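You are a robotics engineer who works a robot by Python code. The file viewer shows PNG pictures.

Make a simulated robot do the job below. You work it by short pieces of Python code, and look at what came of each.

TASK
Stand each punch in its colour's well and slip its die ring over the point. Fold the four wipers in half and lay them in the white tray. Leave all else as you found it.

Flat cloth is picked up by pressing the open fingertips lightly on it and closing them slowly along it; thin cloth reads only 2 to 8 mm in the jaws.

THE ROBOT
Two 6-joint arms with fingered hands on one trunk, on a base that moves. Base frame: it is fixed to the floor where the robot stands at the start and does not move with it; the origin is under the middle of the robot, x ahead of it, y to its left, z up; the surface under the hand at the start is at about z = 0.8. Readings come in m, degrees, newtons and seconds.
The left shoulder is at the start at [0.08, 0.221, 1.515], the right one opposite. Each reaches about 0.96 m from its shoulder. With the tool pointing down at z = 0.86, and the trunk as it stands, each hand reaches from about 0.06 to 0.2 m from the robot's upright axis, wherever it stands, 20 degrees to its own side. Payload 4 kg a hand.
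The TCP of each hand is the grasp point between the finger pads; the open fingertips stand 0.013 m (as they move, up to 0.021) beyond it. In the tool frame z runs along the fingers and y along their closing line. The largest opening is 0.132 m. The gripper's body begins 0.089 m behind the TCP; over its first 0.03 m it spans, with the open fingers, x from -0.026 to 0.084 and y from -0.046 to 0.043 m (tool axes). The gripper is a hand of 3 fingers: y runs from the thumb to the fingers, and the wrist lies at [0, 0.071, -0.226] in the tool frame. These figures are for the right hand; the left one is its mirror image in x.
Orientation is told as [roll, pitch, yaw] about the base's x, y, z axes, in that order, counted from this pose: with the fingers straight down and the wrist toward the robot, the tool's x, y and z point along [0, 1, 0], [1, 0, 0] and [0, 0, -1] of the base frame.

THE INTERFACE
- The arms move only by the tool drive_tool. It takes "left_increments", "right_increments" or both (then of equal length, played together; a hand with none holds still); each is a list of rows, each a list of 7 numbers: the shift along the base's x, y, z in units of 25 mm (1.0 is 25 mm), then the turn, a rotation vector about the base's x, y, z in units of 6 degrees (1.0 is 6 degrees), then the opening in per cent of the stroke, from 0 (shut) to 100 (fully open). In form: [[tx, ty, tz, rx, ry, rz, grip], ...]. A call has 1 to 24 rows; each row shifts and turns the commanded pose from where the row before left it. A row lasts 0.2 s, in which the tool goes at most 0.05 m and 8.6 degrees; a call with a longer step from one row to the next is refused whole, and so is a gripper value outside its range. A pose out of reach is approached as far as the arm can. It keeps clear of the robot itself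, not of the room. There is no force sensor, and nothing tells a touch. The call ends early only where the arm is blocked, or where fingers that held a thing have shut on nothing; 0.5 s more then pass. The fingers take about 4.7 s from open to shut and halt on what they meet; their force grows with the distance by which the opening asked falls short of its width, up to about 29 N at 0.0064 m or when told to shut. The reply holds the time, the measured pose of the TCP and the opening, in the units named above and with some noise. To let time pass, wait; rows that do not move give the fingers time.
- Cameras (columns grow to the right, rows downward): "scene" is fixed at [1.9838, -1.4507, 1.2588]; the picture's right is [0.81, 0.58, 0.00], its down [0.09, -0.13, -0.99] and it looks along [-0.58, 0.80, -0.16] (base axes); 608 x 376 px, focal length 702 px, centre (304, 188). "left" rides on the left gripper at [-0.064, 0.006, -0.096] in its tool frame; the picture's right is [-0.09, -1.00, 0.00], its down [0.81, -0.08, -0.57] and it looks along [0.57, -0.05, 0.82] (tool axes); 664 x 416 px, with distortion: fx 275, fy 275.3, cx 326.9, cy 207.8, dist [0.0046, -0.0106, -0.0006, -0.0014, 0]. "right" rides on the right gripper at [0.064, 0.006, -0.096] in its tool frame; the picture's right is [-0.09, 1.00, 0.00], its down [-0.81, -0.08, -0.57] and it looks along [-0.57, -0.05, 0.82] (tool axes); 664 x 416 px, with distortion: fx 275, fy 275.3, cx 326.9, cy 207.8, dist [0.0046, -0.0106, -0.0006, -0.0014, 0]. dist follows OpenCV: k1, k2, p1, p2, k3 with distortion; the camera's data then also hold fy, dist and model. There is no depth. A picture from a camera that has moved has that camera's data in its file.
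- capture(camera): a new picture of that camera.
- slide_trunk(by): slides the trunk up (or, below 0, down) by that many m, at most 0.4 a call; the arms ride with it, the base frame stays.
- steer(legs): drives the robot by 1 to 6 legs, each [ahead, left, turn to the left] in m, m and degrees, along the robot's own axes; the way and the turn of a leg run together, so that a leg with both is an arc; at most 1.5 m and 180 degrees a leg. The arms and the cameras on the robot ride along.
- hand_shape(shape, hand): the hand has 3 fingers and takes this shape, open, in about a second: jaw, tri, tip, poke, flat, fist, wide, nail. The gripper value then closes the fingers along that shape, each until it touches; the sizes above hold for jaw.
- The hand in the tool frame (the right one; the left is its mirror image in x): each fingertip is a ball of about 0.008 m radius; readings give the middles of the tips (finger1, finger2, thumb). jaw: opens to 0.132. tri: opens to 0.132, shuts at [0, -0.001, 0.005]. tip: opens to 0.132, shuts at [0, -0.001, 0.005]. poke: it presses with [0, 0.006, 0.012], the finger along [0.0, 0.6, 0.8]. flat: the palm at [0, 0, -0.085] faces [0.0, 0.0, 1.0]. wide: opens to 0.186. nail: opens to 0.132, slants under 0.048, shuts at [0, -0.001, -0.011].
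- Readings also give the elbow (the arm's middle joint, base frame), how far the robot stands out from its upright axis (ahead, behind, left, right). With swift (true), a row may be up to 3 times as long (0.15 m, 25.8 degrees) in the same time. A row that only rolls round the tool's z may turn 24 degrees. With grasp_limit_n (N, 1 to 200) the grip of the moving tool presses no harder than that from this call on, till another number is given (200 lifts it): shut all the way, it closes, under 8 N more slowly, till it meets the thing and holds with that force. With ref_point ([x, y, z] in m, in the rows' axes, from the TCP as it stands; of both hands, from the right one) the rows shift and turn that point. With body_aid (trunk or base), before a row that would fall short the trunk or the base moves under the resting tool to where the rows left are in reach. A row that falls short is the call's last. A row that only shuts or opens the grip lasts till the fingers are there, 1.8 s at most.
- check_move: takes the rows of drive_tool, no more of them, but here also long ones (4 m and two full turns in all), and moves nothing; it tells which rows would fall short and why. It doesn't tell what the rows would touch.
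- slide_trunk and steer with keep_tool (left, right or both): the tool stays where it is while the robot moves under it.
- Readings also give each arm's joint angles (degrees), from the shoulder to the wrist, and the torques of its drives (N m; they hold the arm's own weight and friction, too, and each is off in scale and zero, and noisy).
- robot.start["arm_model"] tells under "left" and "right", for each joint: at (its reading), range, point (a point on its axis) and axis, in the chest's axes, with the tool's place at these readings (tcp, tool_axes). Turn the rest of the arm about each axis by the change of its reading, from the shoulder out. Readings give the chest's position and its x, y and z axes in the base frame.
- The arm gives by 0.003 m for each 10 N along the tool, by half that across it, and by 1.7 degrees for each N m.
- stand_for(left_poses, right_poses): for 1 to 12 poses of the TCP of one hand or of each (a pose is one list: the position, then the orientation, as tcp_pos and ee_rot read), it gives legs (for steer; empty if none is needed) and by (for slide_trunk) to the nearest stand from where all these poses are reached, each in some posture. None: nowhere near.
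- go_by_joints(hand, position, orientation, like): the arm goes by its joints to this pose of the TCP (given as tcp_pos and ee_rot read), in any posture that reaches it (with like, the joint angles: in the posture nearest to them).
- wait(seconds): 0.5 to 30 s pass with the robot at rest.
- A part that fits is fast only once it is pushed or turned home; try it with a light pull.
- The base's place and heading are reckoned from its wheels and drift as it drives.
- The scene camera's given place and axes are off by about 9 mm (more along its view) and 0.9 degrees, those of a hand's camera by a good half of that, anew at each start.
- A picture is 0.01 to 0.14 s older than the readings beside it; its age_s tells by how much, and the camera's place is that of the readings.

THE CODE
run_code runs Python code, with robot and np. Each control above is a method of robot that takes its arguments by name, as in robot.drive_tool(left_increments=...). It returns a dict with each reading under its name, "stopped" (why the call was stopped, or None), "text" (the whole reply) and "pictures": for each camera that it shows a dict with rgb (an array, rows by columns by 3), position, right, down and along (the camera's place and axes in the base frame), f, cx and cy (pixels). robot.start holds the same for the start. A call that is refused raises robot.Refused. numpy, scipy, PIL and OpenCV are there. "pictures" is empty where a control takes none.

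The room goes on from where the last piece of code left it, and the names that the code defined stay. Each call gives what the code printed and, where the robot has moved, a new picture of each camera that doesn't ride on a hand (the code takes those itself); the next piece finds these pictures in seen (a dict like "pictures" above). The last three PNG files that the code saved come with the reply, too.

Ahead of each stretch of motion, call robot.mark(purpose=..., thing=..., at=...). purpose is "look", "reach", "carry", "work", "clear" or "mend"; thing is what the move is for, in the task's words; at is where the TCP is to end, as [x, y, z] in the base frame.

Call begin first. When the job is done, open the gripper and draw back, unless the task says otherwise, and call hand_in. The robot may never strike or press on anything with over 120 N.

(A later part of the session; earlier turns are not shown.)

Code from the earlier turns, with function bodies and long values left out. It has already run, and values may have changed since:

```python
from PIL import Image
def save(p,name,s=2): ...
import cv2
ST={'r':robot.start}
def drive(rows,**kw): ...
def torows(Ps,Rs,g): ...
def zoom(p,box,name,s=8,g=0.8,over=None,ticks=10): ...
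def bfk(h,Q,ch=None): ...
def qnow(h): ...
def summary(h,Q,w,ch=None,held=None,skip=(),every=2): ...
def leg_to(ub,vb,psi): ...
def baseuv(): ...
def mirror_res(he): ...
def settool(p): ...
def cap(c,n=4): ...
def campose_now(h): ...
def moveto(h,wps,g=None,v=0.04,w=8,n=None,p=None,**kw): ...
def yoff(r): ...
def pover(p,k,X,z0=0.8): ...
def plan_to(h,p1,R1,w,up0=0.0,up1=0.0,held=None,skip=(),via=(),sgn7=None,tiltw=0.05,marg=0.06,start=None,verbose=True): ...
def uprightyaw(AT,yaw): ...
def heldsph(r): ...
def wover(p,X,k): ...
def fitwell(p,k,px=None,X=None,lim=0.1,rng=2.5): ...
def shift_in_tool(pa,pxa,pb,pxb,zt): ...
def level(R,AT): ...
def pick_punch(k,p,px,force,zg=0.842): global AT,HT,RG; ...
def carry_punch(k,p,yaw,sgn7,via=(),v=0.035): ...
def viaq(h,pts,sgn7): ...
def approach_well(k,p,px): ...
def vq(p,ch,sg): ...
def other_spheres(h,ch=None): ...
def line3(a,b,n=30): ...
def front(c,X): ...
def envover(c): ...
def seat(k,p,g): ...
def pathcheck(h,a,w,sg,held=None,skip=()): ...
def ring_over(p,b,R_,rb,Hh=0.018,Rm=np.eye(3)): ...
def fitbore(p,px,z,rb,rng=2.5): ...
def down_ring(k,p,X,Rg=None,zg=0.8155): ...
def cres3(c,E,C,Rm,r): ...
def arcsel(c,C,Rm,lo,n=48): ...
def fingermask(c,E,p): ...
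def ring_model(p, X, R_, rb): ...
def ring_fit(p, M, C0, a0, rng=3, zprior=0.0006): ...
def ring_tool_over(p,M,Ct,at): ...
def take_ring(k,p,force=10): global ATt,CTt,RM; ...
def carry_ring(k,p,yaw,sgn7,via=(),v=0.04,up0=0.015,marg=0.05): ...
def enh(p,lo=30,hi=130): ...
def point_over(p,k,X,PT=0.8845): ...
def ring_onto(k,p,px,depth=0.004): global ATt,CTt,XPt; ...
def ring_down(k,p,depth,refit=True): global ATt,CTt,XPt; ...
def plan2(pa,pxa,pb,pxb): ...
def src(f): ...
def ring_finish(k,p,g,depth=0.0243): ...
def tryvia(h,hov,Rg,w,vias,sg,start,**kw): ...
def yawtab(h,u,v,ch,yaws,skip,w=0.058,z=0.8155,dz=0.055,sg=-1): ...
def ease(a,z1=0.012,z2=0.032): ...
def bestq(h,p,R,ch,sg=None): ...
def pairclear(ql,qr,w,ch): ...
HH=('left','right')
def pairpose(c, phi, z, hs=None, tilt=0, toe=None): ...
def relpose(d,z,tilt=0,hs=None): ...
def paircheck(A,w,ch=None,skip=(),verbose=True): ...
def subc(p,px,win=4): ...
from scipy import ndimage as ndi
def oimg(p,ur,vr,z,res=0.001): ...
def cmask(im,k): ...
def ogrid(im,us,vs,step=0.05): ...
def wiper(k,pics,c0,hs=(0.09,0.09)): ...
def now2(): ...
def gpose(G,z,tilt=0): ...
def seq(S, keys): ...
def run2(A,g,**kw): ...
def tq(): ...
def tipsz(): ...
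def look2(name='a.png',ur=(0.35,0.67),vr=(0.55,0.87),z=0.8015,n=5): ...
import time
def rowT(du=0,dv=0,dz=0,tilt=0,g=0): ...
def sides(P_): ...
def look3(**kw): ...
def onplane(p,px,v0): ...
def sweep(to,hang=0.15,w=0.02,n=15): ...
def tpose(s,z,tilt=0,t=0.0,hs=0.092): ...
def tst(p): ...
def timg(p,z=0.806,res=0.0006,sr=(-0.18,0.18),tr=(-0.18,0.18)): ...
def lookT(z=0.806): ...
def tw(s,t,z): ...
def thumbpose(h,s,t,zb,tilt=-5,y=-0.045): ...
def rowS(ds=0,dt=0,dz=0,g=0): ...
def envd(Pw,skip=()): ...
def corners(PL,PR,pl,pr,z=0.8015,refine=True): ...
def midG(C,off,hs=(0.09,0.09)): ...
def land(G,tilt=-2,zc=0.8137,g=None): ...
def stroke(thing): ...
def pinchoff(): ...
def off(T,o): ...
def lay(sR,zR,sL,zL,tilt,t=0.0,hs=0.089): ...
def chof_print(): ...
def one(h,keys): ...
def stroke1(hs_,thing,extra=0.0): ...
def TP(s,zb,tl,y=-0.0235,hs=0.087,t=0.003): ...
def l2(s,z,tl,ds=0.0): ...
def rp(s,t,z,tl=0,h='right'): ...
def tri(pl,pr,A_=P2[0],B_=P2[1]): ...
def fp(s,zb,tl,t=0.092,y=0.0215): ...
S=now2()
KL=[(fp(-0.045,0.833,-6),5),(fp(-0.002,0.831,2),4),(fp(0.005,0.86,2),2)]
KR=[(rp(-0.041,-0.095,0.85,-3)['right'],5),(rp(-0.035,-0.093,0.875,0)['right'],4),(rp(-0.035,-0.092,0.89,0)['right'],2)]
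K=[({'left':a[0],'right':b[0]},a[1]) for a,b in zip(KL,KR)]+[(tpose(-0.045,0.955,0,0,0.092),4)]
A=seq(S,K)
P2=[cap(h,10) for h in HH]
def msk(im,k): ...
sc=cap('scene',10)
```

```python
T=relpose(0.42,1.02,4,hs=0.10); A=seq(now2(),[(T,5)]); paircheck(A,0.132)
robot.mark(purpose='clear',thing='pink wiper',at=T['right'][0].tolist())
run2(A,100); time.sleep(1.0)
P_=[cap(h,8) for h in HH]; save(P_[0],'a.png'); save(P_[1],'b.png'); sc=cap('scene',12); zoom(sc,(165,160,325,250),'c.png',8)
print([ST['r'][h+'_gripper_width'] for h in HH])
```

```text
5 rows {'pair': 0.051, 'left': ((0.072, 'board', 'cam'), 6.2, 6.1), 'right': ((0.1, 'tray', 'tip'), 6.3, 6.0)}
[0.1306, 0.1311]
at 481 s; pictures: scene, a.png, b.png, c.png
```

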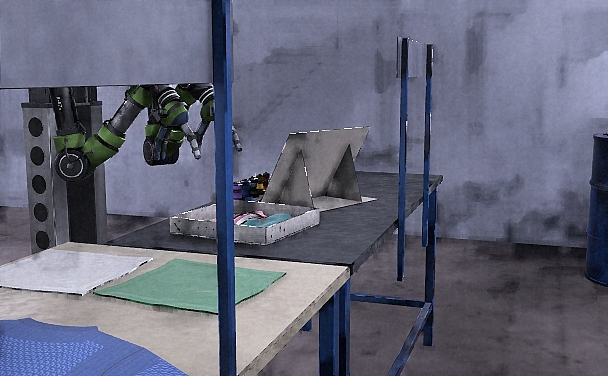

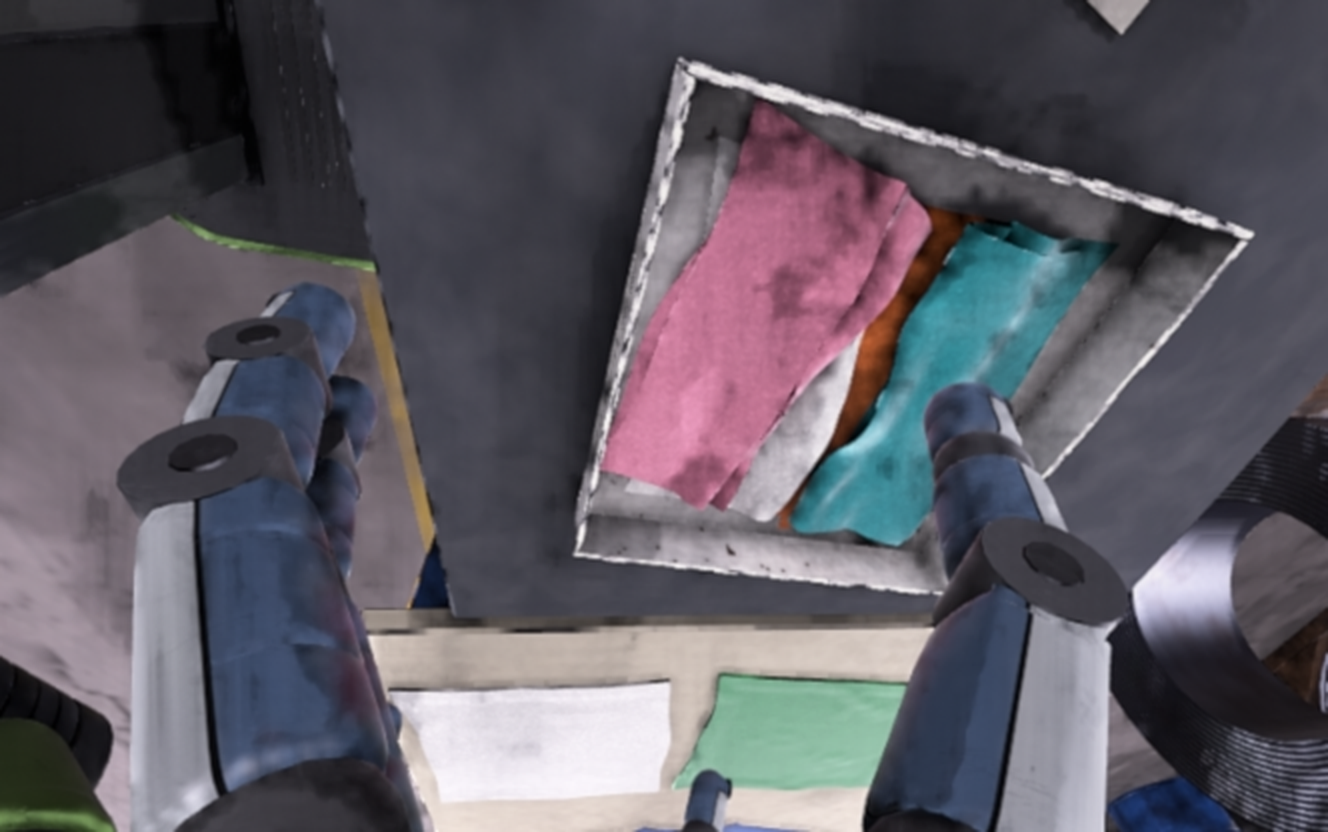

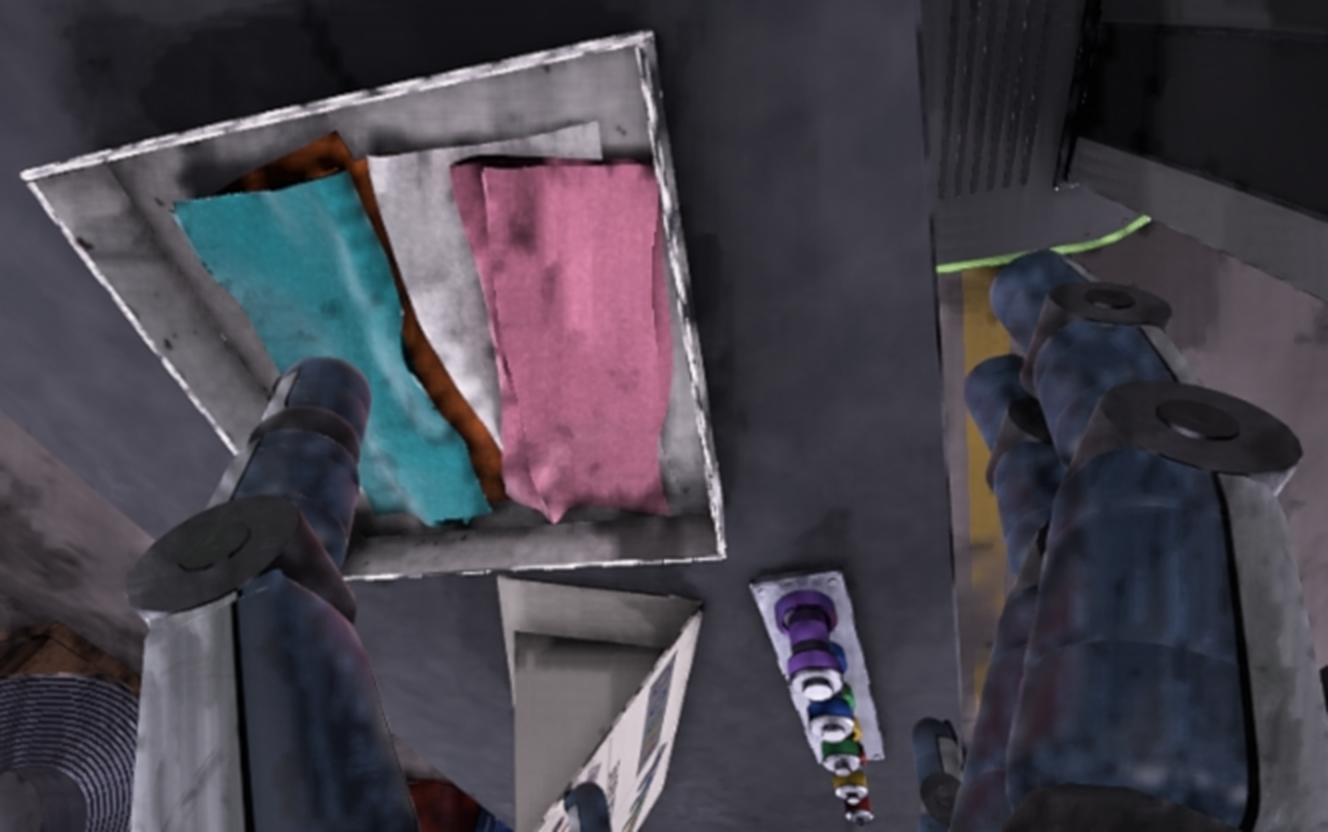

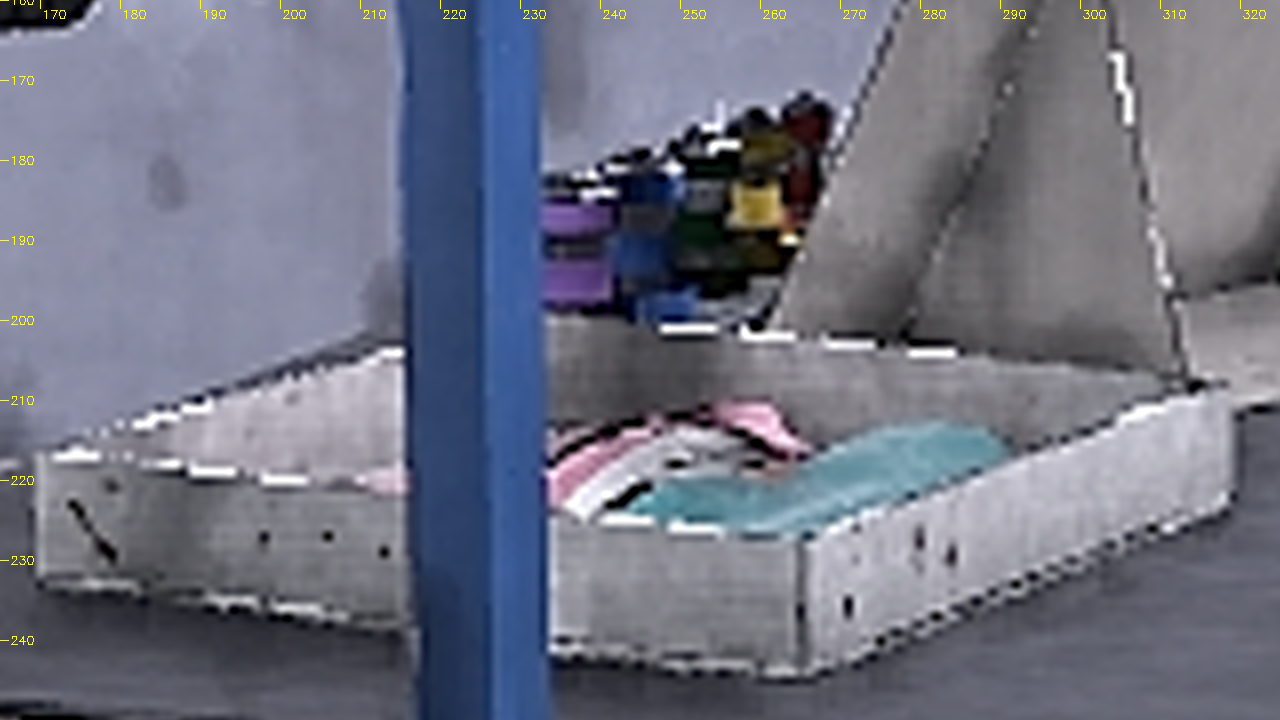

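```python
zoom(P_[1],(360,275,470,416),'a.png',7,g=0.7)
```

```text
at 481 s; pictures: a.png
```

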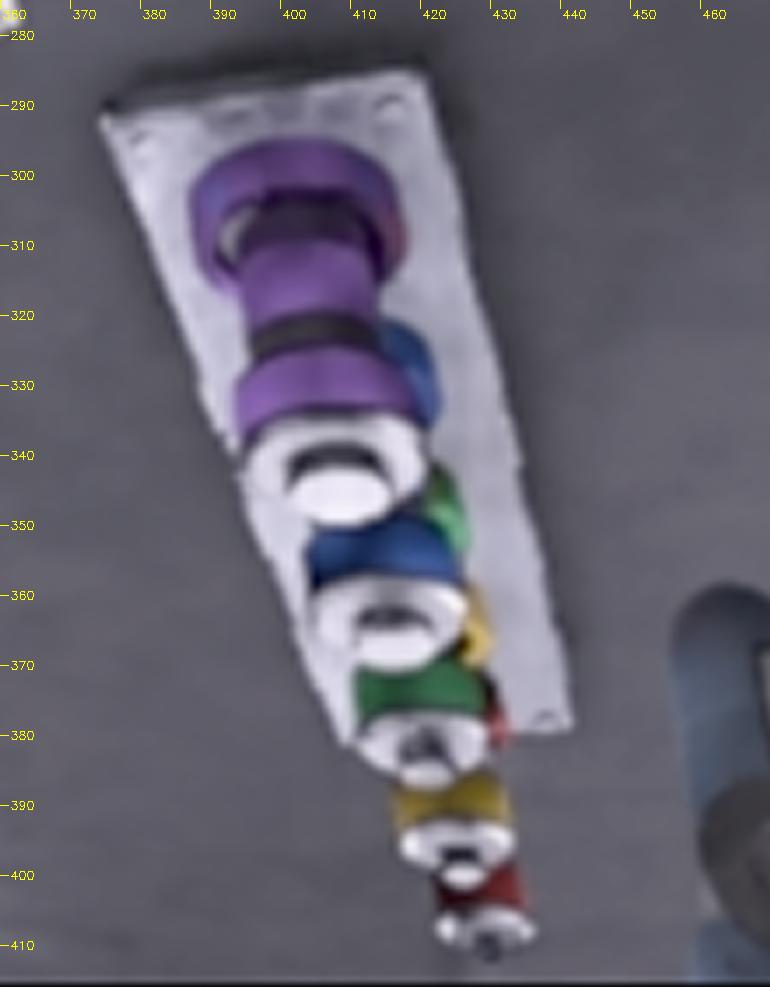

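Request:
hand_in()

```text
Handed in.
```

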